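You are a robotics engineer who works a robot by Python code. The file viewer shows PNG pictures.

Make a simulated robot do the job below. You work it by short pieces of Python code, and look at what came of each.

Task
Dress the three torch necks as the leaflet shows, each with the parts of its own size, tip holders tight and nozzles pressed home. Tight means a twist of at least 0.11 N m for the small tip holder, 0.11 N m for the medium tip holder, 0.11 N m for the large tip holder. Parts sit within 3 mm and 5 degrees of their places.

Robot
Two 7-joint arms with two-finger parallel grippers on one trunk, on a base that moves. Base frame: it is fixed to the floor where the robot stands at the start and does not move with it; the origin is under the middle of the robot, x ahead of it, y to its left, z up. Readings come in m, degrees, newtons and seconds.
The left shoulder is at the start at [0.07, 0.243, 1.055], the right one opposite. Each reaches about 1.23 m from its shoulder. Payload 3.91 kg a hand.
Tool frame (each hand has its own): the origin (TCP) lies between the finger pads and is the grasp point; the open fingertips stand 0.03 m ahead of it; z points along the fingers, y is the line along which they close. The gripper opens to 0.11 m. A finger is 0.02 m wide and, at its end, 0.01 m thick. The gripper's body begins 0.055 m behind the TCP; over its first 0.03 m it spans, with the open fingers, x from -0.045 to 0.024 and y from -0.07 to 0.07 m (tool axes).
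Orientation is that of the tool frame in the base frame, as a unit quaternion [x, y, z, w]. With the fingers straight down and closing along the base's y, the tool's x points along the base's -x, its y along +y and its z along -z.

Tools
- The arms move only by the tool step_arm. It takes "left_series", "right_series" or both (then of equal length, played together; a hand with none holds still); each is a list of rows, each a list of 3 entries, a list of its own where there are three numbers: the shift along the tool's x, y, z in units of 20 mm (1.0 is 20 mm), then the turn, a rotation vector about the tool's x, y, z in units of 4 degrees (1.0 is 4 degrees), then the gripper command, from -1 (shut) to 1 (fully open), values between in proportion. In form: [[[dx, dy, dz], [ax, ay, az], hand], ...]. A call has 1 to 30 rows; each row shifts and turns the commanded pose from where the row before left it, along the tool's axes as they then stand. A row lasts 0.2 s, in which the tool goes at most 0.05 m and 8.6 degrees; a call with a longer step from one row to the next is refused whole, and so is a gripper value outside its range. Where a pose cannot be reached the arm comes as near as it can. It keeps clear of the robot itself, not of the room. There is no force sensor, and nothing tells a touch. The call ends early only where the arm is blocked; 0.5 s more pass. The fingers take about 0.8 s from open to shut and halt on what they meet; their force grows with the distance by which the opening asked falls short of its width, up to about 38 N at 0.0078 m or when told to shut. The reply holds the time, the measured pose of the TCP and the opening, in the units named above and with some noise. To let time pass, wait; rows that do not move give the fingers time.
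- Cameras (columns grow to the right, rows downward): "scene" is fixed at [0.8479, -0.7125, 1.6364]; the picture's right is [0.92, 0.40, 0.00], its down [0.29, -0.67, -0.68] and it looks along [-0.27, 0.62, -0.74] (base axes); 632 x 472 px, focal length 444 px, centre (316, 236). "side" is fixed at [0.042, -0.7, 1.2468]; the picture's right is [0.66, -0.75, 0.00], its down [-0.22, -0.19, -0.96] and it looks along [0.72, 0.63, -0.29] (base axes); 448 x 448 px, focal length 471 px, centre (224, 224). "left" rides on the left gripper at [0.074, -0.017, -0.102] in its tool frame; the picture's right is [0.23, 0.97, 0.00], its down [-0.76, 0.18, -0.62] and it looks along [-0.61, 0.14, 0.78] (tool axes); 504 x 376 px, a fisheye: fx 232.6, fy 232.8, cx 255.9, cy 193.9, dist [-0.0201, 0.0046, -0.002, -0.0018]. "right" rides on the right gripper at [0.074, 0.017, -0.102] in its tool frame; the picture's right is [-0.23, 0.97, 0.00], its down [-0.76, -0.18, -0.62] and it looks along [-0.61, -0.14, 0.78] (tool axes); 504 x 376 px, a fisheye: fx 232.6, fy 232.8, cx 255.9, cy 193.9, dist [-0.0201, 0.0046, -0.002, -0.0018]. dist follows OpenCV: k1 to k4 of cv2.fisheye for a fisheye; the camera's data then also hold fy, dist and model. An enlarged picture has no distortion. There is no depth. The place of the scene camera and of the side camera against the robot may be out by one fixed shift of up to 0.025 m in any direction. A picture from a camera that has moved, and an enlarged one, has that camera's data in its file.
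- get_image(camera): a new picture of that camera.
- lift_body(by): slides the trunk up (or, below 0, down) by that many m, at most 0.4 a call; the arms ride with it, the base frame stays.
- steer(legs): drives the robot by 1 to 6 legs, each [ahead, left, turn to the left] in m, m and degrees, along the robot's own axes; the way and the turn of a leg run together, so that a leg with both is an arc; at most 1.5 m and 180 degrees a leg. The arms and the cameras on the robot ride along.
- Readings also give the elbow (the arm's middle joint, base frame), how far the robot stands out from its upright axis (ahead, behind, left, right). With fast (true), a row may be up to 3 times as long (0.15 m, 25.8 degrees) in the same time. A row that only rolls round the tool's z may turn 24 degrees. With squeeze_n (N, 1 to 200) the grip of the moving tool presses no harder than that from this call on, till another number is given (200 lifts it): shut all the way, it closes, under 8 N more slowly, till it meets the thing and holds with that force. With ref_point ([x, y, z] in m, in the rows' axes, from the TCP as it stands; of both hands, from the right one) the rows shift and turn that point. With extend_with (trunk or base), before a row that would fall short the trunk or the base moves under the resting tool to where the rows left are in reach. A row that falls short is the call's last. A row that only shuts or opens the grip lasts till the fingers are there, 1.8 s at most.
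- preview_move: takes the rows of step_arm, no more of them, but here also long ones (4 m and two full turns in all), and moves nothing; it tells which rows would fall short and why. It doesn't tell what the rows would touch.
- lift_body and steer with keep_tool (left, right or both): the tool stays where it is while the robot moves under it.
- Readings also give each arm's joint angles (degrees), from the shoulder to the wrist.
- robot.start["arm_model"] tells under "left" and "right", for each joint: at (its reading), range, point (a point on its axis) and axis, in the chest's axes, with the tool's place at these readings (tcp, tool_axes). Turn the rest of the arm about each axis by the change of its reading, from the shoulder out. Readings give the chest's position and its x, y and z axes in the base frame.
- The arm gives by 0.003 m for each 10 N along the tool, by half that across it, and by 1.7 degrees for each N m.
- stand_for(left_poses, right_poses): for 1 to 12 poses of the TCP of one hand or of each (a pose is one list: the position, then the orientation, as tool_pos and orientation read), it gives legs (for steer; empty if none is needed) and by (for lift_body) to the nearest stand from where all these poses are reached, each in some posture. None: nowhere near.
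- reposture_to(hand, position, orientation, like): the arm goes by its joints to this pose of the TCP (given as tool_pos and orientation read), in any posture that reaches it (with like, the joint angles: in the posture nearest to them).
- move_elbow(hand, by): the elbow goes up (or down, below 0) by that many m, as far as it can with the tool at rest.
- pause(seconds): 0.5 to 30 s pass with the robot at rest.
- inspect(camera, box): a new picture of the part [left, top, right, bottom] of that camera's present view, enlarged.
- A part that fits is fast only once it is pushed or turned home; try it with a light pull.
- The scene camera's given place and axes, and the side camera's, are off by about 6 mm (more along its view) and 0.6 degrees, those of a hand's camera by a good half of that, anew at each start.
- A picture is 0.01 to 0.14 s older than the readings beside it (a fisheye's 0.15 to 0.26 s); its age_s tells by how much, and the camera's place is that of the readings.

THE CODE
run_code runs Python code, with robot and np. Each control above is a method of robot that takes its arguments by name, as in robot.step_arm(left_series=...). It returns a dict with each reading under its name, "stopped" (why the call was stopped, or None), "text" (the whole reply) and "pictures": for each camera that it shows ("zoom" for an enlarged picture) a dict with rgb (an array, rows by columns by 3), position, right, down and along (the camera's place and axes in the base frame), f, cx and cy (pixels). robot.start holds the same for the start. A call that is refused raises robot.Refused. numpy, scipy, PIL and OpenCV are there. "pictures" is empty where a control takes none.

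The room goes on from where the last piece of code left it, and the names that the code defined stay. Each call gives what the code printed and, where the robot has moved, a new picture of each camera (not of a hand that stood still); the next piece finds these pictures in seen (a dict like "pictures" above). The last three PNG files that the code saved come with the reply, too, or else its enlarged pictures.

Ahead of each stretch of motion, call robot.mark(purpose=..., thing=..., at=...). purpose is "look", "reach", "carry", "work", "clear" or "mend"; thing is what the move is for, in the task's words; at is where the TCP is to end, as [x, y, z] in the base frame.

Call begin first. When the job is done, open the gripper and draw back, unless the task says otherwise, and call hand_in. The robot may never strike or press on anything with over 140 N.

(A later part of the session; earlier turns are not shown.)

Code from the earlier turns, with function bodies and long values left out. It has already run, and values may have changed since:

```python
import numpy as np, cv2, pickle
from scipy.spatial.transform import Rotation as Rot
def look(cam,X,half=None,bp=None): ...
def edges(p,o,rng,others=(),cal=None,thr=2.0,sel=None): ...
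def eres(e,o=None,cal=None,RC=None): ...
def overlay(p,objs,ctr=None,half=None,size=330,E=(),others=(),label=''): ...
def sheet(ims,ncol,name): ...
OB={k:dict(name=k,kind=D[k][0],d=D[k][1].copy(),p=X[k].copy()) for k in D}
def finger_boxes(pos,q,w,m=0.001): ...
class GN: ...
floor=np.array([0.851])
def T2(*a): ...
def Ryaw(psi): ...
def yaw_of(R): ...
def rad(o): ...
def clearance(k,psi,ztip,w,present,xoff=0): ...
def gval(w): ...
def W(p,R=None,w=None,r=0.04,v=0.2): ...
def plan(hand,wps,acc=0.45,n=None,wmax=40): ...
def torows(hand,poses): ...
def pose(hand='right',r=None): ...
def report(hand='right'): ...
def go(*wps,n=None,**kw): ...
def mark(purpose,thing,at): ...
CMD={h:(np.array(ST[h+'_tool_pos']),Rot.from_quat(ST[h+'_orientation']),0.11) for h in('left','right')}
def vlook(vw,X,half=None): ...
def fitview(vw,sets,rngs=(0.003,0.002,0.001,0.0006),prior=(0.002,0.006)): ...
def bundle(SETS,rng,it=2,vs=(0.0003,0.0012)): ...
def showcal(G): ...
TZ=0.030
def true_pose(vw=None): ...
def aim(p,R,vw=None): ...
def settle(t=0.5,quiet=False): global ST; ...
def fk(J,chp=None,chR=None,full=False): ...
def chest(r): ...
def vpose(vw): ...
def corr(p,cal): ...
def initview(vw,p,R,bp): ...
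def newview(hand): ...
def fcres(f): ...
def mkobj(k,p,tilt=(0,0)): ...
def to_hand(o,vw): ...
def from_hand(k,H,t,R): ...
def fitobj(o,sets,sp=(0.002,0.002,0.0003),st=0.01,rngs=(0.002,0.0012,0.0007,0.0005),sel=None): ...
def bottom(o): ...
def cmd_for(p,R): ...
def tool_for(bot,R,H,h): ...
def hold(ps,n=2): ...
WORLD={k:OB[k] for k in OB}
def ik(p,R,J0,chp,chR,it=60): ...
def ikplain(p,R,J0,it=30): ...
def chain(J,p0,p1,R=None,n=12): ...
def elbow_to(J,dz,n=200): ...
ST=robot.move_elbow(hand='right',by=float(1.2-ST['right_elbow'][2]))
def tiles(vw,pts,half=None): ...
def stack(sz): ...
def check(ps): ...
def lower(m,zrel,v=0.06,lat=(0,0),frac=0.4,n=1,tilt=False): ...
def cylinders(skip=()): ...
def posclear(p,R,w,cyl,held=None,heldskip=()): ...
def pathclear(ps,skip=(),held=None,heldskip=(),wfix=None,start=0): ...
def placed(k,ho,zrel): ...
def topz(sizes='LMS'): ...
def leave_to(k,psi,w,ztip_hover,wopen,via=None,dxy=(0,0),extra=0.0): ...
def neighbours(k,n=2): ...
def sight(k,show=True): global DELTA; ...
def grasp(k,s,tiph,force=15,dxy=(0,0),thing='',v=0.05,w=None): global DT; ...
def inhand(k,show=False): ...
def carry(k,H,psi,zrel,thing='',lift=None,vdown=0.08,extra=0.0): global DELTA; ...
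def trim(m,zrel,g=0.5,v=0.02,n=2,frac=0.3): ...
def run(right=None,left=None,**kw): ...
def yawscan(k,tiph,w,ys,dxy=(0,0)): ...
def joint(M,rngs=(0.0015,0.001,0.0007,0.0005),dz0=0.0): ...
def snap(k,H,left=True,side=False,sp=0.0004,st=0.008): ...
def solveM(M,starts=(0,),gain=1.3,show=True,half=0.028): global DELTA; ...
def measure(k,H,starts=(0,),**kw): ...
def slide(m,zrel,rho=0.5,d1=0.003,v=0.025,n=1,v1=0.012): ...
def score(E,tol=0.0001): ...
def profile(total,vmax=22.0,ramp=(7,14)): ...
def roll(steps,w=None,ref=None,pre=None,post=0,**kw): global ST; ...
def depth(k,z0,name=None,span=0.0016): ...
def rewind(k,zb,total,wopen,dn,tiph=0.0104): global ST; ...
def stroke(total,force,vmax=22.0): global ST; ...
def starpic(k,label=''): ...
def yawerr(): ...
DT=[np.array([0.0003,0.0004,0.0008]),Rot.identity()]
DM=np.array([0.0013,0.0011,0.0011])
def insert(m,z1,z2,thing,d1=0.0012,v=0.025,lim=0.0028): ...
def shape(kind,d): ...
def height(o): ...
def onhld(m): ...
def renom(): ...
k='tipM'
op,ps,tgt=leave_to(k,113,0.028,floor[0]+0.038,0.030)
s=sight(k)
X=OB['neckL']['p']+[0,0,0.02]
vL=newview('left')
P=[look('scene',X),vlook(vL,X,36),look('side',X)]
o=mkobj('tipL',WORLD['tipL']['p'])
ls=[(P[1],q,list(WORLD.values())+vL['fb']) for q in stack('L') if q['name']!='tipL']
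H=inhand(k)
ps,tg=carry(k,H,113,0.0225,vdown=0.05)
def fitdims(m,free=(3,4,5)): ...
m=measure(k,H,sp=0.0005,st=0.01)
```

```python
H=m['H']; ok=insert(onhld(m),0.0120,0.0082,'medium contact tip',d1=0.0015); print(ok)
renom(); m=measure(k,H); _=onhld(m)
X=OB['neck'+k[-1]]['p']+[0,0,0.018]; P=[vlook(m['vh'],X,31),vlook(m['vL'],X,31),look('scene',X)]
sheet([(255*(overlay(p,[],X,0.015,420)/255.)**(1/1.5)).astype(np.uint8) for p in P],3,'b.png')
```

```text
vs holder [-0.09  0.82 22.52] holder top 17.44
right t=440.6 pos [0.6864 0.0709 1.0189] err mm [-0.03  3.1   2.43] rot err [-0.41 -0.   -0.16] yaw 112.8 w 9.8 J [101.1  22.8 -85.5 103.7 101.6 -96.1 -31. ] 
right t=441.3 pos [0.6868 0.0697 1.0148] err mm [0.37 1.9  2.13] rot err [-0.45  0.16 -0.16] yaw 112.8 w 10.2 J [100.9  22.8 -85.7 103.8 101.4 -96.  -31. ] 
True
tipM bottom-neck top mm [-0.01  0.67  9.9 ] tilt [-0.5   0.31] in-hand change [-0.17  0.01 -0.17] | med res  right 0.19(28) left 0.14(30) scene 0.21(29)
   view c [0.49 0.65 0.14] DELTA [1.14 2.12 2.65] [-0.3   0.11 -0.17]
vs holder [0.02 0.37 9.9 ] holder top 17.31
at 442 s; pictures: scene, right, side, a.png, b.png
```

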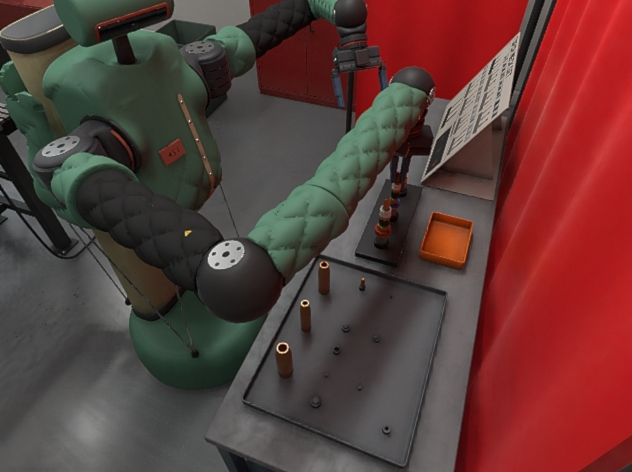

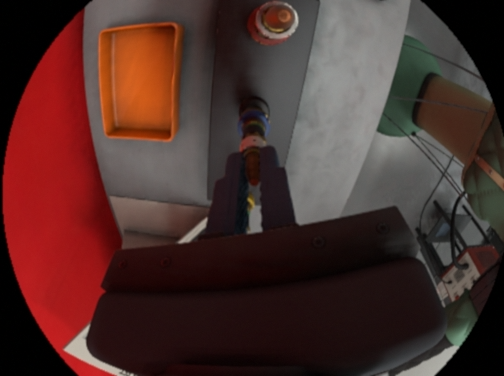

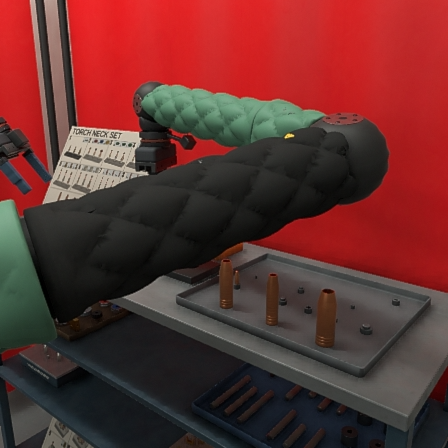

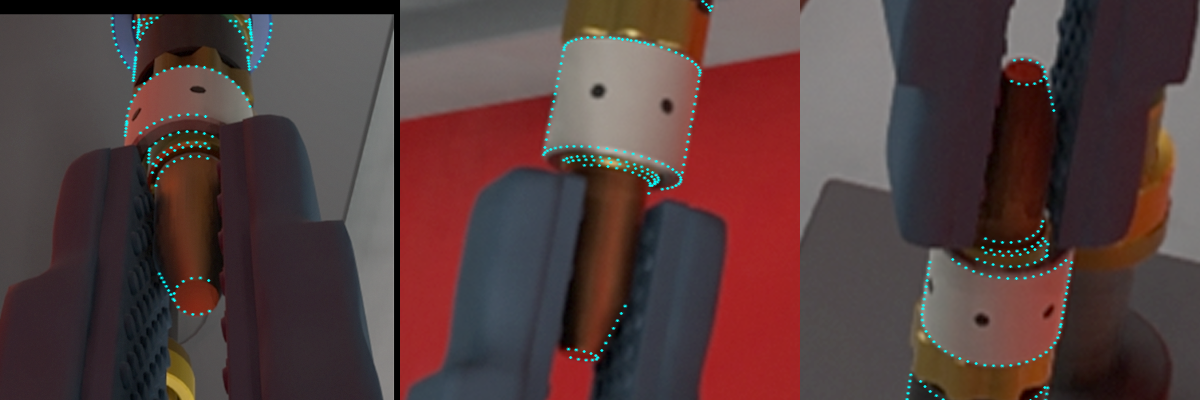

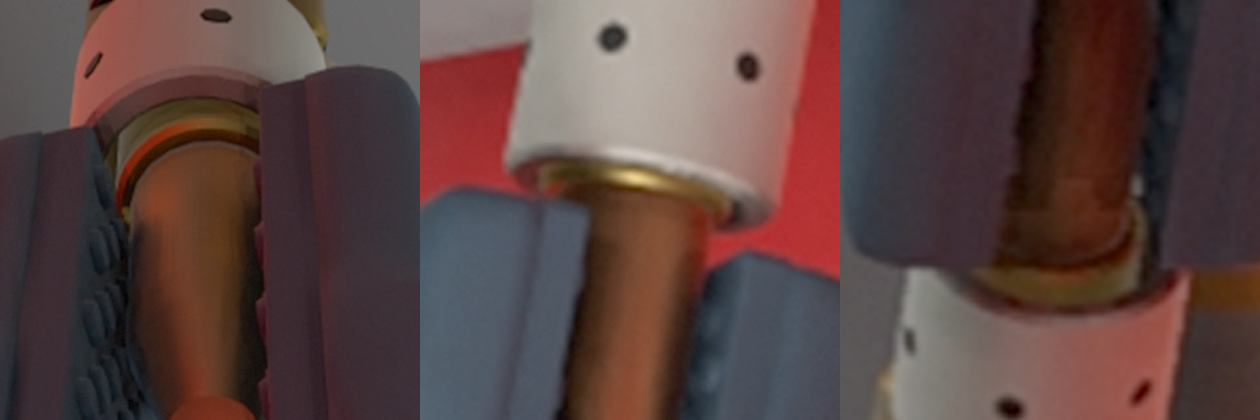

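```python
placed('tipM',m['ho'],0.0099); WORLD['tipM']['p'][:2]=OB['neckM']['p'][:2]; WORLD['tipL']['p'][2]=WORLD['tipM']['p'][2]
k='tipS'; yawscan(k,0.0135,0.026,(100,113))
op,ps,tgt=leave_to(k,113,0.026,floor[0]+0.038,0.027)
cl=pathclear(ps); check(op+ps)
for q in ps: print(np.round(q[0],4),round(yaw_of(q[1]),1),round(q[2],4))
if cl>0.004:
    mark('clear','medium contact tip',CMD['right'][0]); run(right=op,quiet=True)
    mark('reach','small contact tip',tgt); run(right=ps); settle(quiet=True); s=sight(k)
```

```text
tipS [(100, np.float64(10.9)), (113, np.float64(13.2))]
clear: difM/finger 5.1@0, hldM/finger 5.9@0, tipM/finger 6.7@1, tipL/finger 8.5@5, tipS/finger 8.5@12 | rows 15
[0.6864 0.0678 1.0208] 113.0 0.027
[0.6864 0.0677 1.0448] 113.0 0.027
[0.6866 0.046  1.0599] 113.0 0.027
[0.687  0.0081 1.0592] 113.0 0.027
[ 0.6874 -0.0293  1.0523] 113.0 0.027
[ 0.6878 -0.0649  1.039 ] 113.0 0.0267
[ 0.6883 -0.0991  1.0231] 113.0 0.0264
[ 0.6887 -0.1269  1.0098] 113.0 0.0262
[ 0.6889 -0.1429  0.9959] 113.0 0.026
[ 0.689  -0.1511  0.9788] 113.0 0.026
[ 0.689  -0.1529  0.96  ] 113.0 0.026
[ 0.689  -0.1529  0.9409] 113.0 0.026
[ 0.689  -0.1529  0.9263] 113.0 0.026
[ 0.689  -0.1529  0.9214] 113.0 0.026
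[ 0.689  -0.1529  0.9214] 113.0 0.026
right t=445.8 pos [ 0.6887 -0.1522  0.922 ] err mm [-0.33  0.73  0.62] rot err [ 0.09  0.35 -0.16] yaw 112.8 w 26.9 J [ 93.7  46.1 -87.6 115.1  94.4 -93.3 -43.7] 
tipS tool-part xy mm [0.67 0.91] tips over floor 38.4 tilt [ 0.28 -0.11] part shift [-0.04  0.05  0.01] view c [ 0.07 -0.32  0.34] DELTA [0.97 1.31 1.19] [ 0.11  0.28 -0.11] ['tipS', 'nozM']
at 446 s; pictures: scene, right, side, a.png
```

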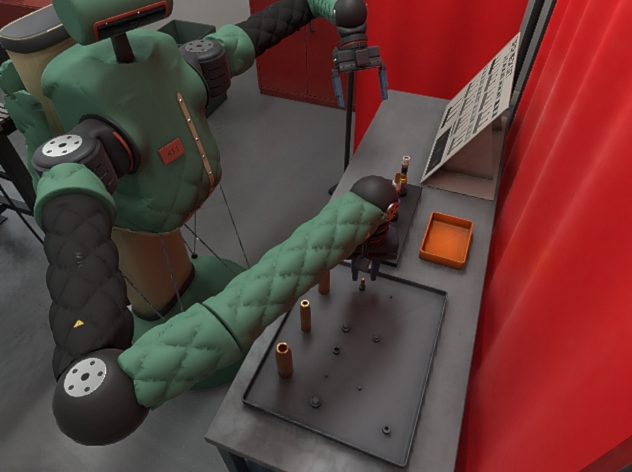

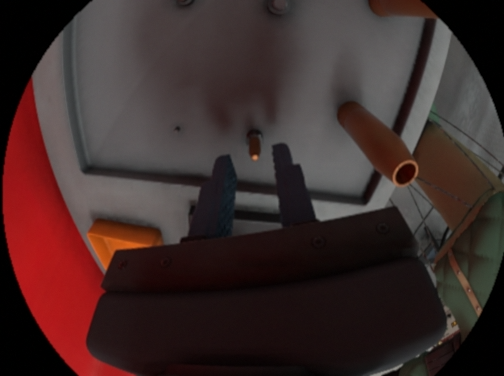

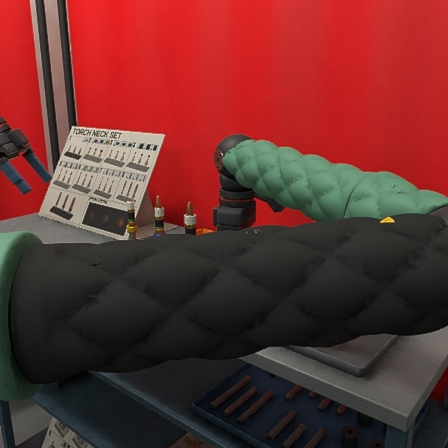

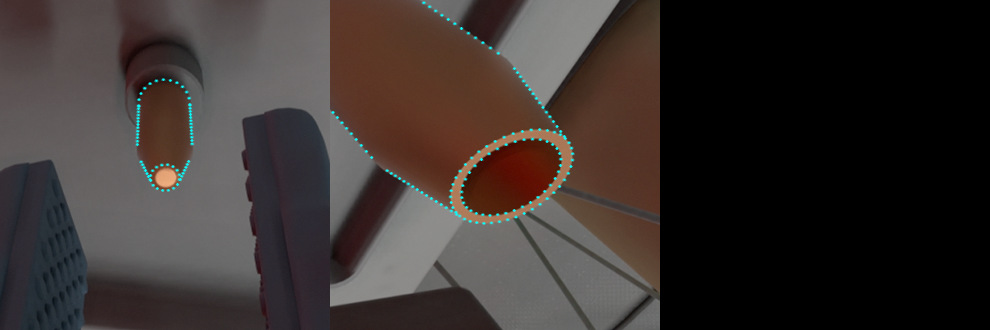

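```python
grasp(k,s,0.0138,force=12,thing='small contact tip'); H=inhand(k)
ps,tg=carry(k,H,113,0.0225,vdown=0.06,lift=1.02)
for q in ps: print(np.round(q[0],4),round(yaw_of(q[1]),1),round(q[2],4))
```

```text
clear: nozM/body 13.8@3 | rows 4
right t=449.6 pos [ 0.6891 -0.153   0.8982] err mm [0.32 0.15 1.13] rot err [-0.06  0.32 -0.16] yaw 112.8 w 7.9 J [ 93.6  46.1 -89.7 115.3  93.4 -91.5 -43.7] 
tipS in hand [ 0.46 -0.03  9.09] axis [-0.02  0.33] bottom beyond tips 12.8 shift [0.41 0.52 0.02] w 7.9 d 8.9
clear: hldS/finger 17.9@19, nozM/body 25.4@1, tipL/held 26.5@7, tipM/held 30.9@10, tipL/finger 32.3@7 | rows 21
[ 0.6888 -0.1532  0.9053] 113.0 0.0
[ 0.6888 -0.1532  0.9295] 113.0 0.0
[ 0.6888 -0.1532  0.9582] 113.0 0.0
[ 0.6888 -0.1532  0.9869] 113.0 0.0
[ 0.6887 -0.1481  1.0149] 113.0 0.0
[ 0.6882 -0.1245  1.0409] 113.0 0.0
[ 0.6875 -0.0929  1.0624] 113.0 0.0
[ 0.6868 -0.0573  1.0763] 113.0 0.0
[ 0.686  -0.0194  1.0807] 113.0 0.0
[0.6852 0.0188 1.0807] 113.0 0.0
[0.6844 0.0571 1.0807] 113.0 0.0
[0.6836 0.095  1.0807] 113.0 0.0
[0.683  0.1257 1.0807] 113.0 0.0
[0.6825 0.1464 1.0807] 113.0 0.0
[0.6823 0.1582 1.0776] 113.0 0.0
[0.6822 0.1639 1.068 ] 113.0 0.0
[0.6822 0.1644 1.0565] 113.0 0.0
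[0.6822 0.1644 1.045 ] 113.0 0.0
[0.6822 0.1644 1.0337] 113.0 0.0
[0.6822 0.1644 1.0287] 113.0 0.0
[0.6822 0.1644 1.0287] 113.0 0.0
at 450 s; pictures: scene, right, side, b.png
```

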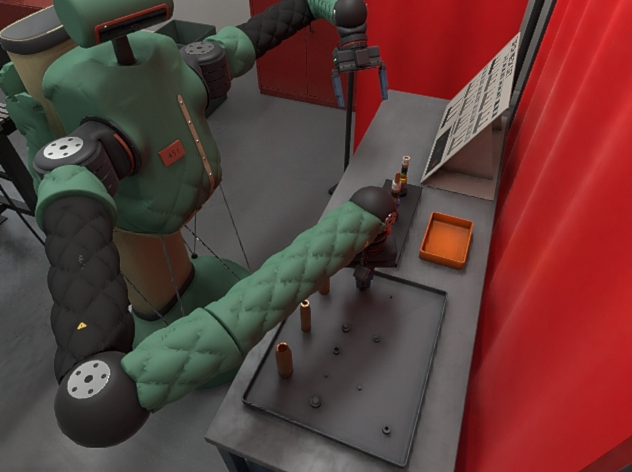

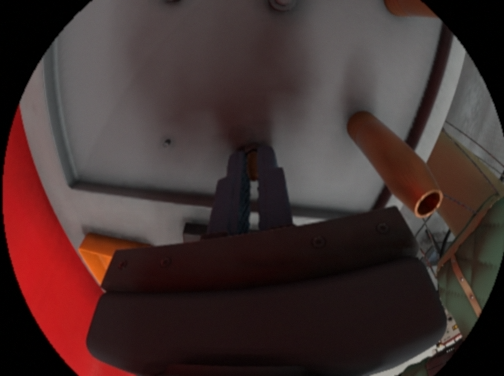

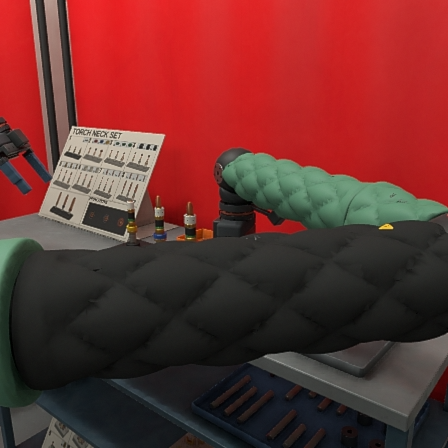

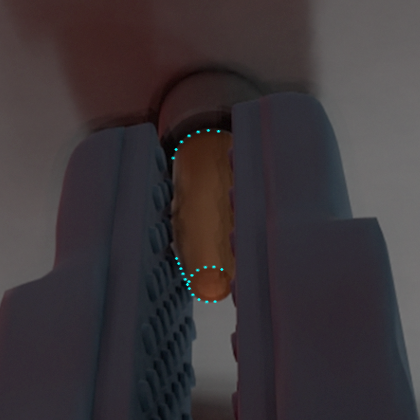

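```python
mark('carry','small contact tip',tg); run(right=ps); settle(quiet=True)
renom(); m=measure(k,H,sp=0.0005,st=0.01); fitdims(m,(4,)); _=onhld(m)
sheet([(255*(overlay(p,[m['ho']]+stack(k[-1]),bottom(m['ho'])+[0,0,0.004],0.02,480,others=m['fb'])/255.)**(1/1.4)).astype(np.uint8) for p in m['show']],3,'a.png')
```

```text
right t=454.1 pos [0.6849 0.165  1.0286] err mm [ 2.73  0.61 -0.13] rot err [-0.06 -0.1   0.  ] yaw 113.0 w 8.0 J [101.8  13.2 -85.5  96.9 101.9 -95.4 -28.2] 
tipS bottom-neck top mm [ 0.59  0.06 21.9 ] tilt [-0.13  0.09] in-hand change [-0.04  0.11  0.1 ] | med res  right 0.05(25) left 0.07(53) scene 0.12(38)
   view c [-0.31 -0.13 -0.16] DELTA [2.12 1.1  0.4 ] [-0.07  0.04 -0.07]
dims [ 2.27  4.45  9.2  25.7   2.36 33.7 ] tilt [-0.16  0.19]
vs holder [ 0.64  0.11 21.86] holder top 17.64
at 455 s; pictures: scene, right, side, a.png
```

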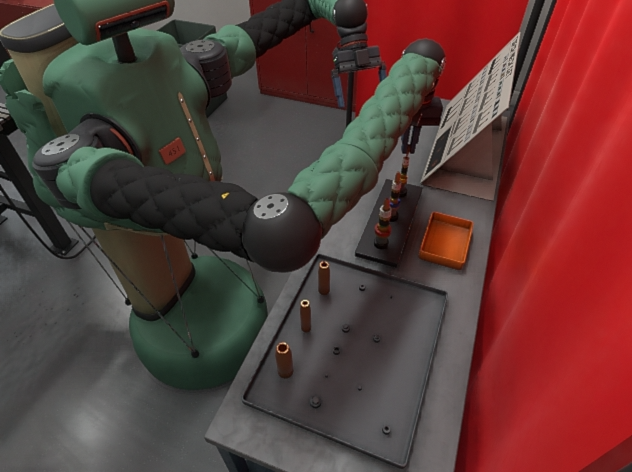

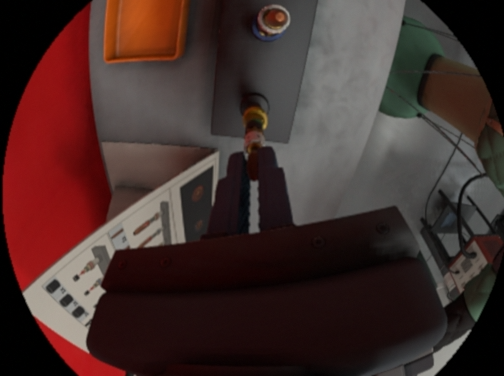

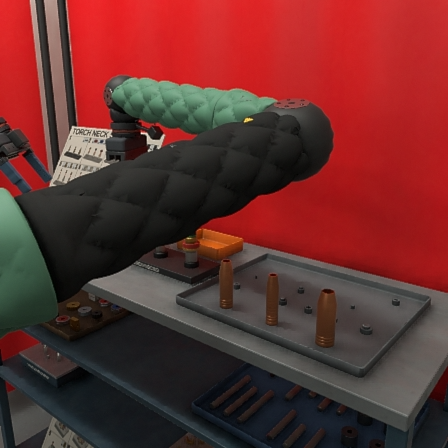

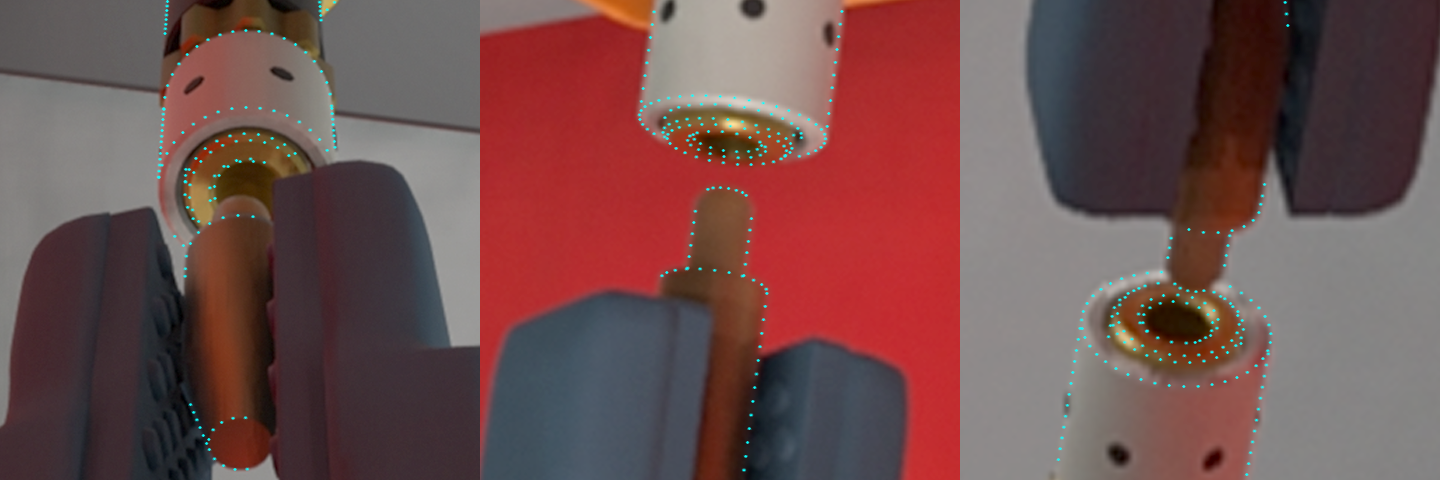

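```python
H=m['H']; ok=insert(onhld(m),0.0120,0.0080,'small contact tip',d1=0.0012); print(ok)
renom(); m=measure(k,H); _=onhld(m)
X=OB['neck'+k[-1]]['p']+[0,0,0.018]; P=[vlook(m['vh'],X,31),vlook(m['vL'],X,31),look('scene',X)]
sheet([(255*(overlay(p,[],X,0.015,420)/255.)**(1/1.5)).astype(np.uint8) for p in P],3,'b.png')
```

```text
vs holder [ 0.64  0.11 21.86] holder top 17.64
right t=455.8 pos [0.6835 0.1653 1.0212] err mm [1.56 1.01 2.68] rot err [-0. -0.  0.] yaw 113.0 w 8.0 J [101.3  13.2 -85.7  97.1 101.4 -95.1 -28.1] 
right t=456.5 pos [0.6843 0.1652 1.0185] err mm [2.36 0.91 3.98] rot err [ 0.06  0.1  -0.16] yaw 112.8 w 8.0 J [101.6  13.2 -86.3  97.1 101.8 -94.5 -28.2] 
True
tipS bottom-neck top mm [ 0.2   0.13 11.26] tilt [-0.16  0.67] in-hand change [ 0.07 -0.1  -0.1 ] | med res  right 0.10(25) left 0.10(33) scene 0.22(27)
   view c [-0.02  0.23  0.15] DELTA [1.86 1.59 3.92] [-0.05  0.16 -0.18]
vs holder [ 0.1   0.09 11.26] holder top 17.63
at 457 s; pictures: scene, right, side, a.png, b.png
```

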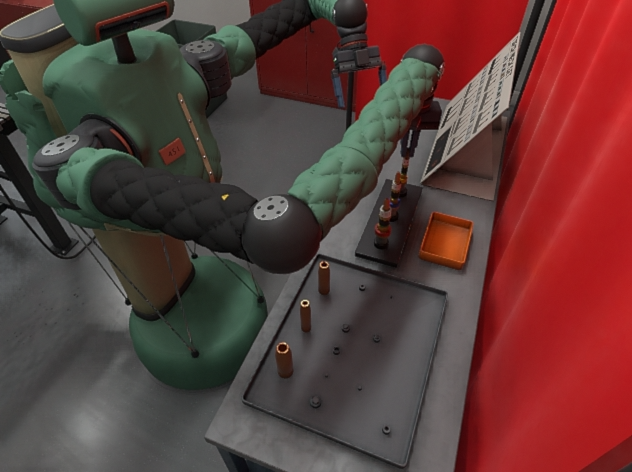

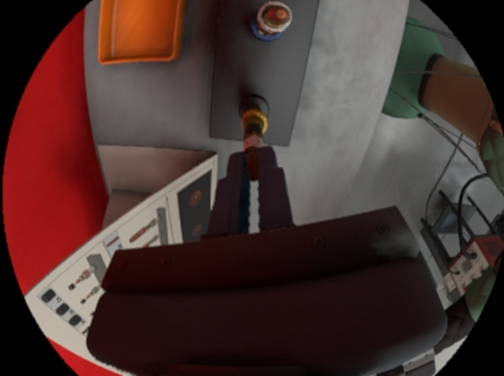

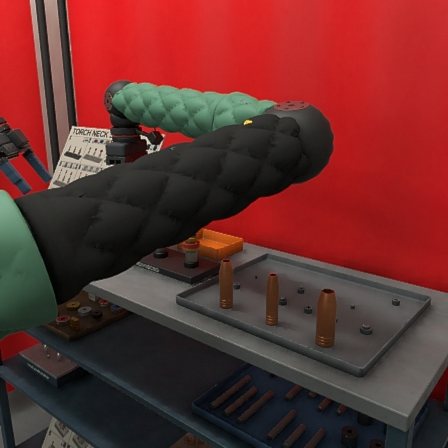

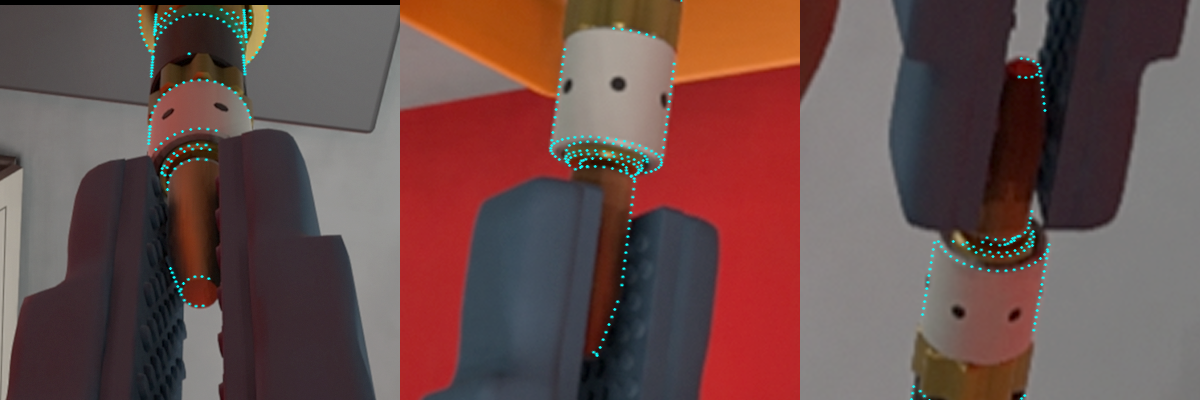

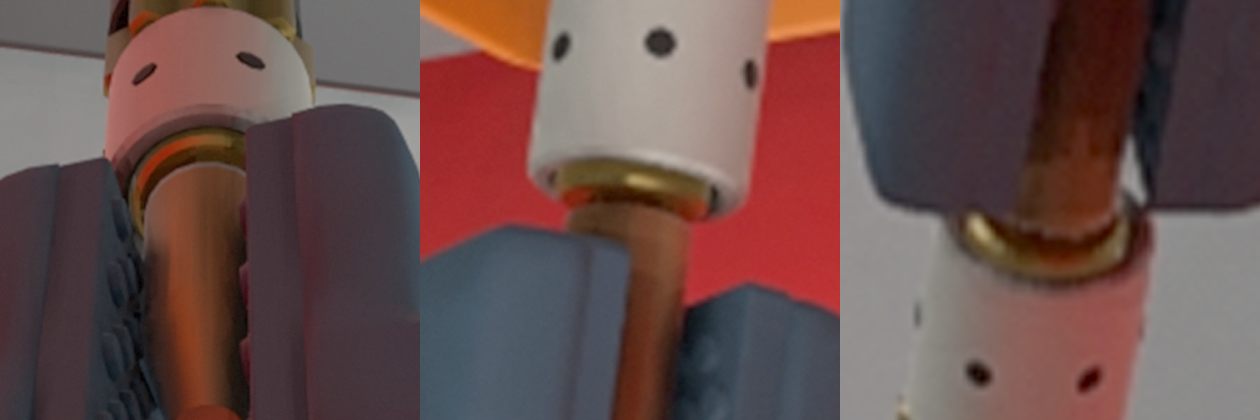

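```python
H=m['H']; c=CMD['right']
ps=[c]+hold(plan('right',[W(c[0]+[0.0002,0.0002,-0.003],v=0.008)]),1)
mark('work','small contact tip',ps[-1][0]+DM); run(right=ps,squeeze_n=25); settle(quiet=True)
renom(); m=measure(k,H,sp=0.0006); _=onhld(m)
X=OB['neck'+k[-1]]['p']+[0,0,0.018]; P=[vlook(m['vh'],X,31),vlook(m['vL'],X,31),look('scene',X)]
sheet([(255*(overlay(p,[],X,0.015,420)/255.)**(1/1.5)).astype(np.uint8) for p in P],3,'b.png')
```

```text
right t=458.1 pos [0.6848 0.1664 1.0175] err mm [2.66 1.91 5.98] rot err [-0.   -0.   -0.16] yaw 112.8 w 8.0 J [101.5  13.2 -86.4  97.2 101.6 -94.4 -28.2] 
tipS bottom-neck top mm [0.27 0.01 9.84] tilt [-0.31  0.96] in-hand change [-0.12  0.   -0.06] | med res  right 0.08(25) left 0.08(33) scene 0.13(26)
   view c [-0.01 -0.12 -0.14] DELTA [1.69 1.31 5.44] [-0.01  0.14 -0.17]
vs holder [ 0.13 -0.1   9.84] holder top 17.28
at 459 s; pictures: scene, side, a.png, b.png
```

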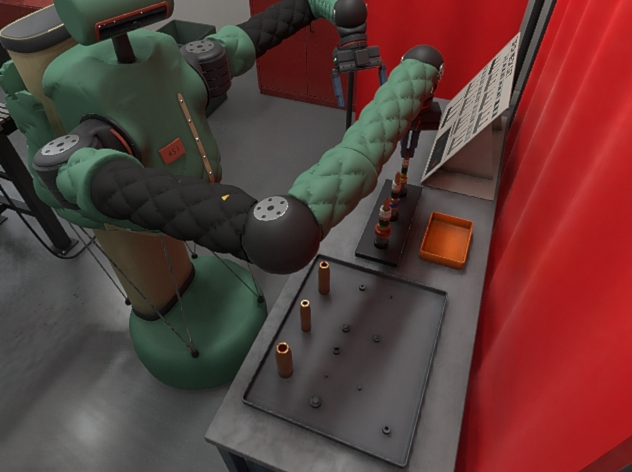

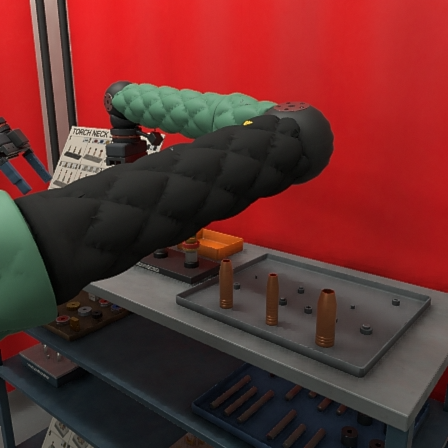

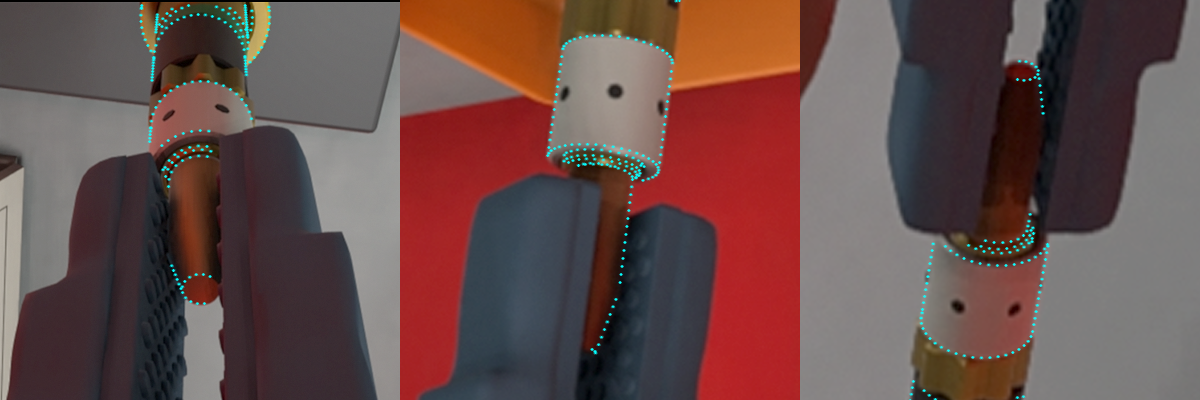

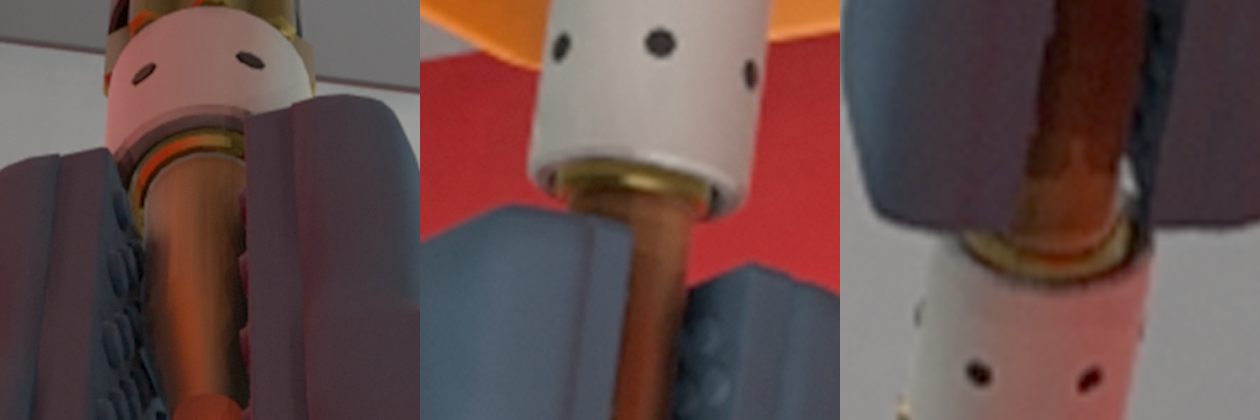

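```python
placed('tipS',m['ho'],0.0099); WORLD['tipS']['p'][:2]=OB['neckS']['p'][:2]; renom()
k='nozL'
for kk in ('nozL','nozM','nozS'): yawscan(kk,0.038,0.050,range(74,140,13))
def leave2(k,yaw,w,zh,wopen,unload,**kw):
    c=CMD['right']; u=(c[0]+[0,0,unload],c[1],c[2]); CMD['right']=u
    op,ps,tgt=leave_to(k,yaw,w,zh,wopen,**kw); CMD['right']=(u[0],u[1],wopen); cl=pathclear(ps); CMD['right']=c
    op=([u] if unload else [])+op; check(op+ps); return op,ps,tgt,cl
op,ps,tgt,cl=leave2(k,113,0.050,floor[0]+0.078,0.026,0.004)
for q in ps: print(np.round(q[0],4),round(yaw_of(q[1]),1),round(q[2],4))
```

```text
nozL [(74, np.float64(37.2)), (87, np.float64(36.6)), (100, np.float64(39.3)), (113, np.float64(38.8)), (126, np.float64(38.8)), (139, np.float64(40.1))]
nozM [(74, np.float64(55.5)), (87, np.float64(59.7)), (100, np.float64(65.4)), (113, np.float64(61.3)), (126, np.float64(50.6)), (139, np.float64(40.1))]
nozS [(74, np.float64(39.9)), (87, np.float64(36.2)), (100, np.float64(35.8)), (113, np.float64(36.8)), (126, np.float64(35.5)), (139, np.float64(37.2))]
clear: hldS/finger 6.6@0, tipS/finger 7.0@1, nozL/finger 10.0@19, tipL/finger 17.1@8, tipM/finger 23.2@5 | rows 22
[0.6821 0.1645 1.0237] 113.0 0.026
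[0.6821 0.1639 1.0478] 113.0 0.026
[0.6796 0.1399 1.0599] 113.0 0.026
[0.6757 0.1021 1.0599] 113.0 0.026
[0.6718 0.0641 1.0599] 113.0 0.026
[0.6679 0.0261 1.0599] 113.0 0.026
[ 0.6638 -0.0119  1.0587] 113.0 0.026
[ 0.6595 -0.0497  1.0553] 113.0 0.0273
[ 0.655  -0.0873  1.0502] 113.0 0.0304
[ 0.6505 -0.1249  1.0447] 113.0 0.0328
[ 0.646  -0.1624  1.0393] 113.0 0.0353
[ 0.6415 -0.2     1.0338] 113.0 0.0377
[ 0.637  -0.2375  1.0284] 113.0 0.0401
[ 0.6325 -0.2751  1.023 ] 113.0 0.0426
[ 0.628  -0.3125  1.0175] 113.0 0.045
[ 0.6242 -0.3439  1.013 ] 113.0 0.047
[ 0.6216 -0.3656  1.0088] 113.0 0.05
[ 0.6198 -0.3812  0.9984] 113.0 0.05
[ 0.6189 -0.3886  0.981 ] 113.0 0.05
[ 0.6188 -0.3893  0.9663] 113.0 0.05
[ 0.6188 -0.3893  0.9614] 113.0 0.05
[ 0.6188 -0.3893  0.9614] 113.0 0.05
at 459 s; pictures: scene, side
```

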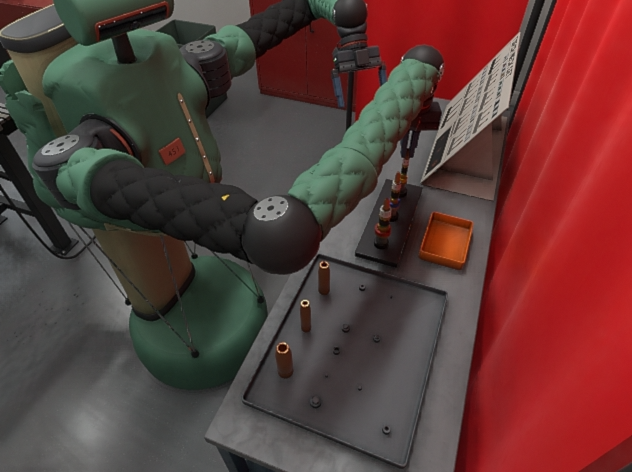

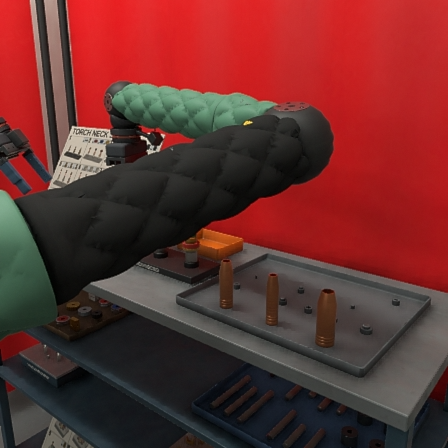

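```python
vL=newview('left'); vh=newview('right'); ims=[]; ims2=[]
t,R=vpose(vh); fb=finger_boxes(t,R.as_quat(),vh['w']+0.0015,0.0008)
PL={sz:vlook(vL,OB['neck'+sz]['p']+[0,0,0.015],31) for sz in 'LMS'}; PS={sz:look('scene',OB['neck'+sz]['p']+[0,0,0.015]) for sz in 'LMS'}
Wl=list(WORLD.values())
fitview(vL,[(PL[sz],q,Wl+vL['fb']+fb) for sz in 'LMS' for q in stack(sz) if not q['name'].startswith('tip')],prior=(0.0008,0.002))
for sz in 'LMS':
    o=mkobj('tip'+sz,WORLD['tip'+sz]['p']); ot=[q for q in Wl if q['name']!='tip'+sz]+fb
    fitobj(o,[(PL[sz],ot),(PS[sz],ot)],sp=(0.001,0.001,0.001),st=0.03,rngs=(0.001,0.0007,0.0005))
    d=mkobj('dif'+sz,WORLD['dif'+sz]['p']); ot=[q for q in Wl if q['name']!='dif'+sz]+fb
    fitobj(d,[(PL[sz],ot),(PS[sz],ot)],sp=(0.001,0.001,0.001),st=0.003,rngs=(0.001,0.0007,0.0005))
    print(sz,'tip bottom',np.round((bottom(o)-OB['neck'+sz]['p'])*1000,2),np.round(np.degrees(o['tilt']),2),'dif top',np.round((d['p']-OB['neck'+sz]['p'])*1000,2))
    X=OB['neck'+sz]['p']+[0,0,0.018]
    ims.append((255*(overlay(PL[sz],[],X,0.014,460)/255.)**(1/1.3)).astype(np.uint8)); ims2.append((255*(overlay(PS[sz],[],X,0.014,460)/255.)**(1/1.4)).astype(np.uint8))
sheet(ims+ims2,3,'b.png')
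```

```text
L tip bottom [ 0.16  0.14 10.18] [-1.73  0.91] dif top [-0.41  0.66 16.09]
M tip bottom [-0.08  0.35  9.56] [-0.43  1.06] dif top [ 0.84 -0.41 15.99]
S tip bottom [ 0.19 -0.08  9.79] [-0.49  1.02] dif top [-0.2   0.49 16.23]
at 459 s; pictures: b.png
```

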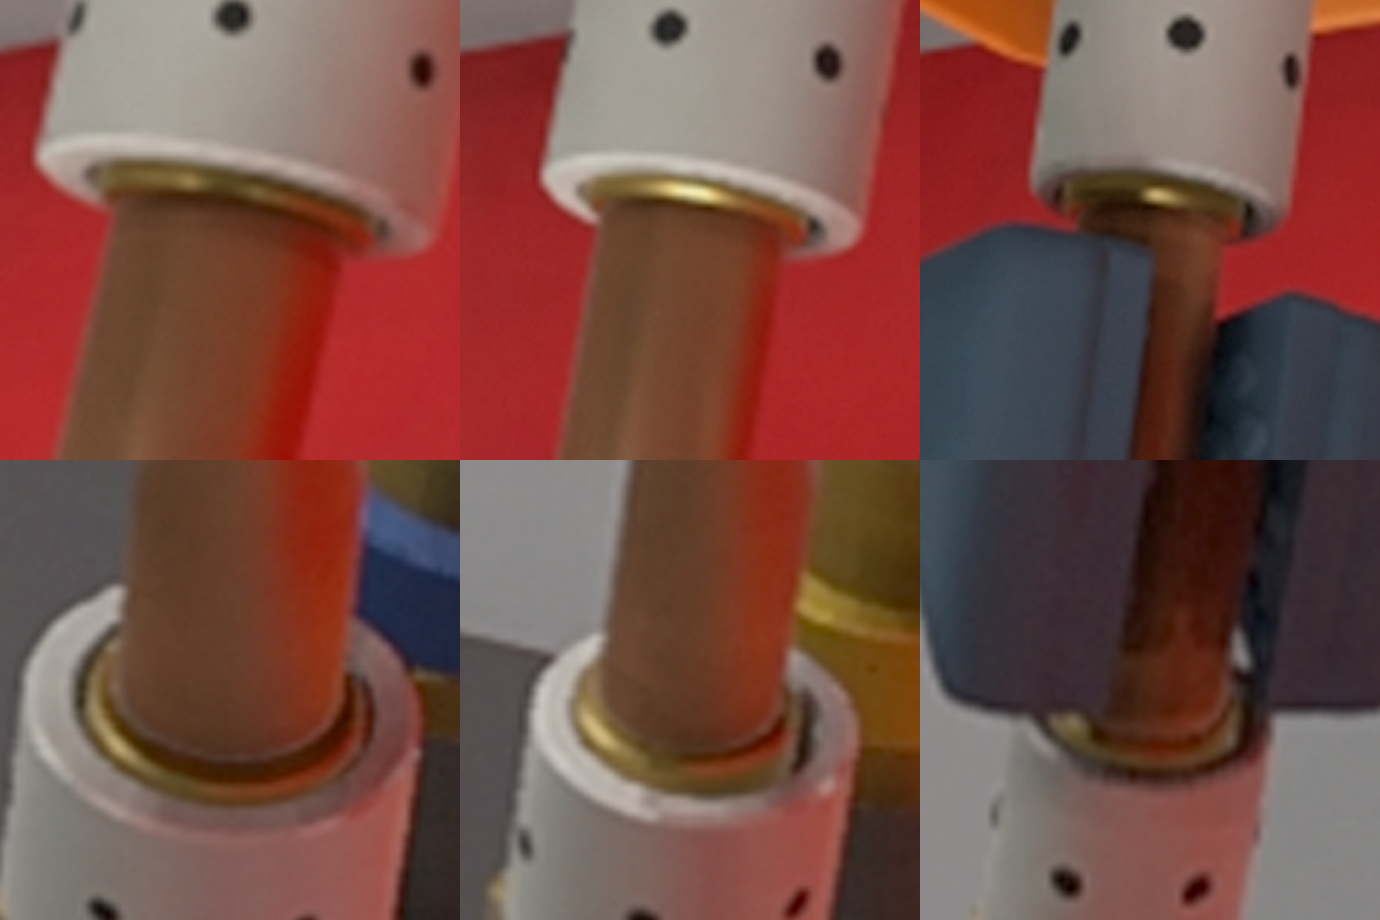

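```python
c=CMD['right']; u=(c[0]+[0,0,0.004],c[1],c[2]); op=[u,(u[0],u[1],0.026)]
top=OB['neckL']['p']+[-0.0005,0.0005,0.0438]; pc=top+[0,0,TZ]-DM; ztr=pc[2]+0.024
CMD['right']=op[-1]; DELTA=[DM.copy(),Rot.identity()]
ps=plan('right',[W([u[0][0],u[0][1],ztr],r=0.015,v=0.15),W([u[0][0]+0.001,u[0][1]-0.03,ztr],r=0.01),W([pc[0],pc[1]+0.04,ztr],w=0.0,r=0.01),W([pc[0],pc[1],ztr],r=0.016),W(pc+[0,0,0.003],r=0.0,v=0.05),W(pc-[0,0,0.0048],v=0.012)])
ps=hold(ps,1); pathclear(ps,skip=('tipL',)); CMD['right']=c; check(op+ps)
for q in ps: print(np.round(q[0],4),round(q[2],4))
mark('clear','small contact tip',u[0]+DM); run(right=op,quiet=True)
mark('work','large contact tip',pc+DM); run(right=ps); settle()
def tipcheck(szs='LMS',fbx=True):
    vL=newview('left'); t,R=pose(); fb=finger_boxes(t,R.as_quat(),ST['right_gripper_width']+0.0015,0.0015)
    PL={sz:vlook(vL,OB['neck'+sz]['p']+[0,0,0.015],31) for sz in 'LMS'}; PS={sz:look('scene',OB['neck'+sz]['p']+[0,0,0.015]) for sz in 'LMS'}
    Wl=list(WORLD.values()); ims=[]; ims2=[]
    fitview(vL,[(PL[sz],q,Wl+vL['fb']+fb) for sz in 'LMS' for q in stack(sz) if not q['name'].startswith('tip')],prior=(0.0008,0.002))
    for sz in szs:
        o=mkobj('tip'+sz,WORLD['tip'+sz]['p']); ot=[q for q in Wl if q['name']!='tip'+sz]+fb
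        fitobj(o,[(PL[sz],ot),(PS[sz],ot)],sp=(0.001,0.001,0.001),st=0.03,rngs=(0.001,0.0007,0.0005))
        print(sz,'tip bottom',np.round((bottom(o)-OB['neck'+sz]['p'])*1000,2),np.round(np.degrees(o['tilt']),2))
        X=OB['neck'+sz]['p']+[0,0,0.028]
        ims.append((255*(overlay(PL[sz],[],X,0.022,400)/255.)**(1/1.3)).astype(np.uint8)); ims2.append((255*(overlay(PS[sz],[],X,0.022,400)/255.)**(1/1.4)).astype(np.uint8))
    sheet(ims+ims2,len(szs),'b.png')
tipcheck()
```

```text
clear: hldS/finger 7.4@0, tipS/finger 8.4@1, hldL/finger 21.6@13, tipM/finger 24.5@3 | rows 15
[0.6821 0.1645 1.024 ] 0.026
[0.6821 0.1643 1.0489] 0.026
[0.6831 0.1371 1.061 ] 0.026
[0.6849 0.0982 1.061 ] 0.0181
[0.6867 0.0594 1.061 ] 0.0097
[0.6885 0.0232 1.061 ] 0.0016
[ 0.6889 -0.0033  1.061 ] 0.0
[ 0.6889 -0.0193  1.0595] 0.0
[ 0.6889 -0.0253  1.0524] 0.0
[ 0.6889 -0.0254  1.0428] 0.0
[ 0.6889 -0.0254  1.0389] 0.0
[ 0.6889 -0.0254  1.0366] 0.0
[ 0.6889 -0.0254  1.0343] 0.0
[ 0.6889 -0.0254  1.0322] 0.0
[ 0.6889 -0.0254  1.0322] 0.0
right t=462.8 pos [ 0.6914 -0.0254  1.0384] err mm [2.52 0.04 6.21] rot err [-0.1   0.06 -0.16] yaw 112.8 w 0.0 J [101.7  32.3 -84.6 108.  102.7 -97.7 -35.8] 
right t=463.3 pos [ 0.6915 -0.0254  1.0384] err mm [2.62 0.04 6.21] rot err [-0.1   0.06 -0.16] yaw 112.8 w 0.0 J [101.7  32.3 -84.6 108.  102.8 -97.8 -35.8] 
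L tip bottom [-0.18  0.29  9.78] [0.17 0.47]
M tip bottom [-0.52  0.8   9.78] [0.3  0.47]
S tip bottom [-1.34  1.01 10.09] [ 1.66 -0.43]
at 463 s; pictures: scene, right, side, b.png
```

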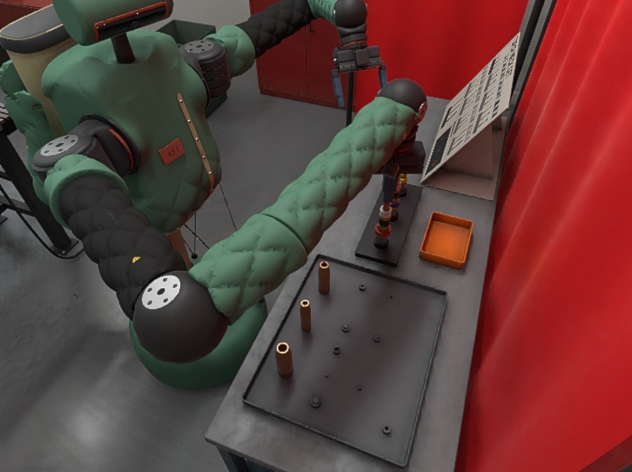

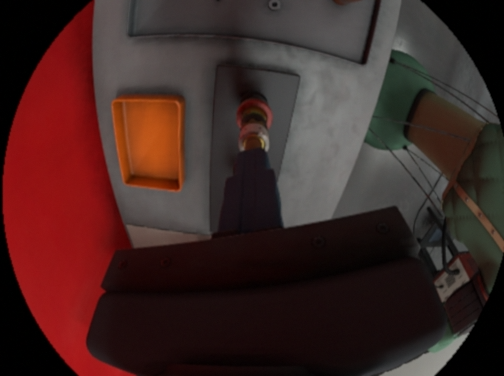

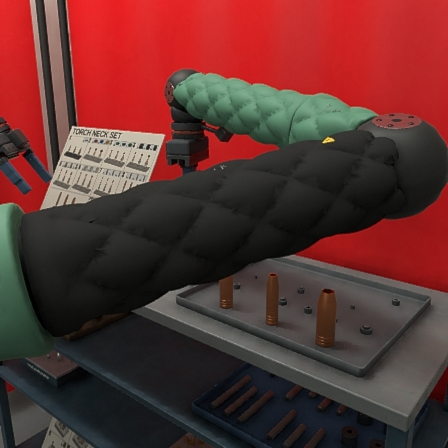

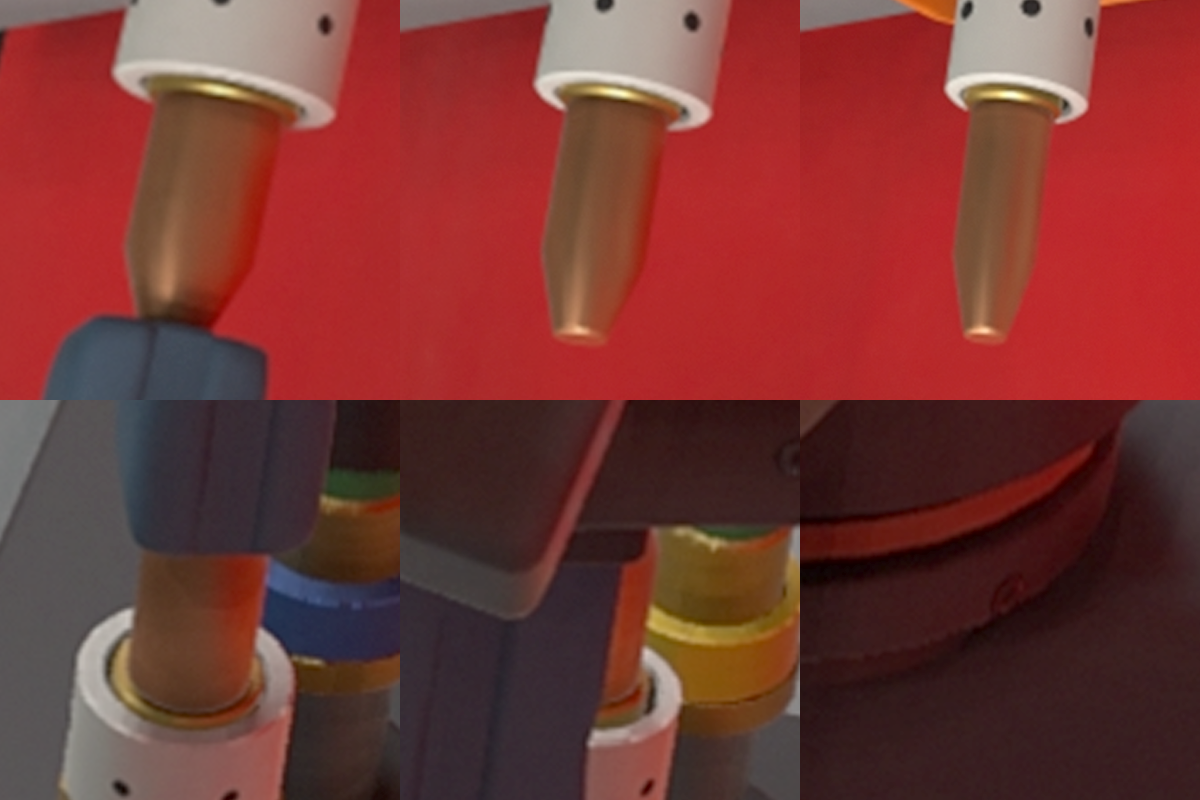

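```python
k='nozL'; c=CMD['right']; DELTA=[DT[0].copy(),DT[1]]
tgt=np.r_[OB[k]['p'][:2],floor[0]+0.078+TZ]; p,R=cmd_for(tgt,Ryaw(113))
ps=hold(plan('right',[W(c[0]+[0,0,0.028],r=0.015,v=0.12),W([p[0],p[1],p[2]+0.05],R,0.050,r=0.035),W(p,v=0.1)]),1)
pathclear(ps,start=1); check(ps)
mark('reach','large nozzle',tgt); run(right=ps); settle(quiet=True); s=sight(k)
def stackcheck(names,sp=0.001,st=0.03):
    vL=newview('left'); t,R=pose(); fb=finger_boxes(t,R.as_quat(),ST['right_gripper_width']+0.0015,0.0015); Wl=list(WORLD.values()); out={}
    PL={sz:vlook(vL,OB['neck'+sz]['p']+[0,0,0.0],45) for sz in 'LMS'}
    fitview(vL,[(PL[sz],q,Wl+vL['fb']+fb) for sz in 'LMS' for q in stack(sz) if q['name'] not in names or True],prior=(0.0008,0.002))
    PS={sz:look('scene',OB['neck'+sz]['p']+[0,0,0.0]) for sz in 'LMS'}; PD={sz:look('side',OB['neck'+sz]['p']+[0,0,0.0]) for sz in 'LMS'}
    for n in names:
        sz=n[-1]; o=mkobj(n,WORLD[n]['p']); ot=[q for q in Wl if q['name']!=n]+fb
        fitobj(o,[(PL[sz],ot),(PS[sz],ot),(PD[sz],ot)],sp=(sp,sp,sp),st=st if n[:3] in('tip','noz') else 0.003,rngs=(0.001,0.0007,0.0005))
        print(n,'bottom',np.round((bottom(o)-OB['neck'+sz]['p'])*1000,2),'top',round((o['p'][2]-OB['neck'+sz]['p'][2])*1000,2),np.round(np.degrees(o['tilt']),2)); out[n]=o
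    sheet([(255*(overlay(PD[sz],[],OB['neck'+sz]['p']+[0,0,-0.005],0.055,500)/255.)**(1/1.2)).astype(np.uint8) for sz in 'SML'],3,'b.png')
    return out
so=stackcheck([a+sz for sz in 'LMS' for a in('tip','dif','slv','grn','ring')])
```

```text
clear: tipL/finger 7.9@1, nozL/finger 10.2@14, hldL/finger 40.8@3, nozS/finger 45.6@10, difL/finger 46.7@3 | rows 17
right t=467.0 pos [ 0.6186 -0.3899  0.9622] err mm [-0.17 -0.57  0.82] rot err [ 0.29 -0.19  0.  ] yaw 113.0 w 50.3 J [ 95.7  72.3 -84.6 122.1  97.1 -97.7 -62.6] 
nozL tool-part xy mm [-0.17  0.13] tips over floor 77.5 tilt [-0.12 -0.35] part shift [ 0.   -0.02  0.02] view c [-0.15  0.58 -0.55] DELTA [0.13 0.53 0.28] [ 0.35 -0.12 -0.05] ['nozL', 'nozS']
tipL bottom [0.13 0.14 9.79] top 43.49 [-0.49  0.23]
difL bottom [-0.29  0.49 -0.15] top 16.0 [-0.06 -0.07]
slvL bottom [ -0.23   0.29 -25.44] top -9.13 [-0.05 -0.02]
grnL bottom [  0.3    0.49 -30.1 ] top -25.6 [-0.05 -0.03]
ringL bottom [ -0.44  -0.62 -51.97] top -42.89 [-0.03  0.01]
tipM bottom [0.01 0.06 9.65] top 43.34 [-0.64  1.53]
difM bottom [ 0.8  -0.44 -0.16] top 15.93 [-0.07 -0.02]
slvM bottom [  0.54   0.14 -25.15] top -8.87 [-0.05 -0.07]
grnM bottom [  0.35   0.25 -30.19] top -25.4 [ 0.01 -0.05]
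ringM bottom [  0.45   0.45 -52.01] top -42.89 [-0.08 -0.1 ]
tipS bottom [ 0.06 -0.13  9.67] top 43.37 [-0.1   0.95]
difS bottom [-0.14  0.39 -0.03] top 16.13 [ 0.01 -0.04]
slvS bottom [  0.39  -0.07 -24.91] top -8.66 [-0.    0.02]
grnS bottom [  0.17  -0.07 -29.91] top -25.25 [ 0.02 -0.01]
ringS bottom [ -0.59  -0.3  -51.8 ] top -42.68 [-0.07 -0.03]
at 468 s; pictures: scene, right, side, a.png, b.png
```

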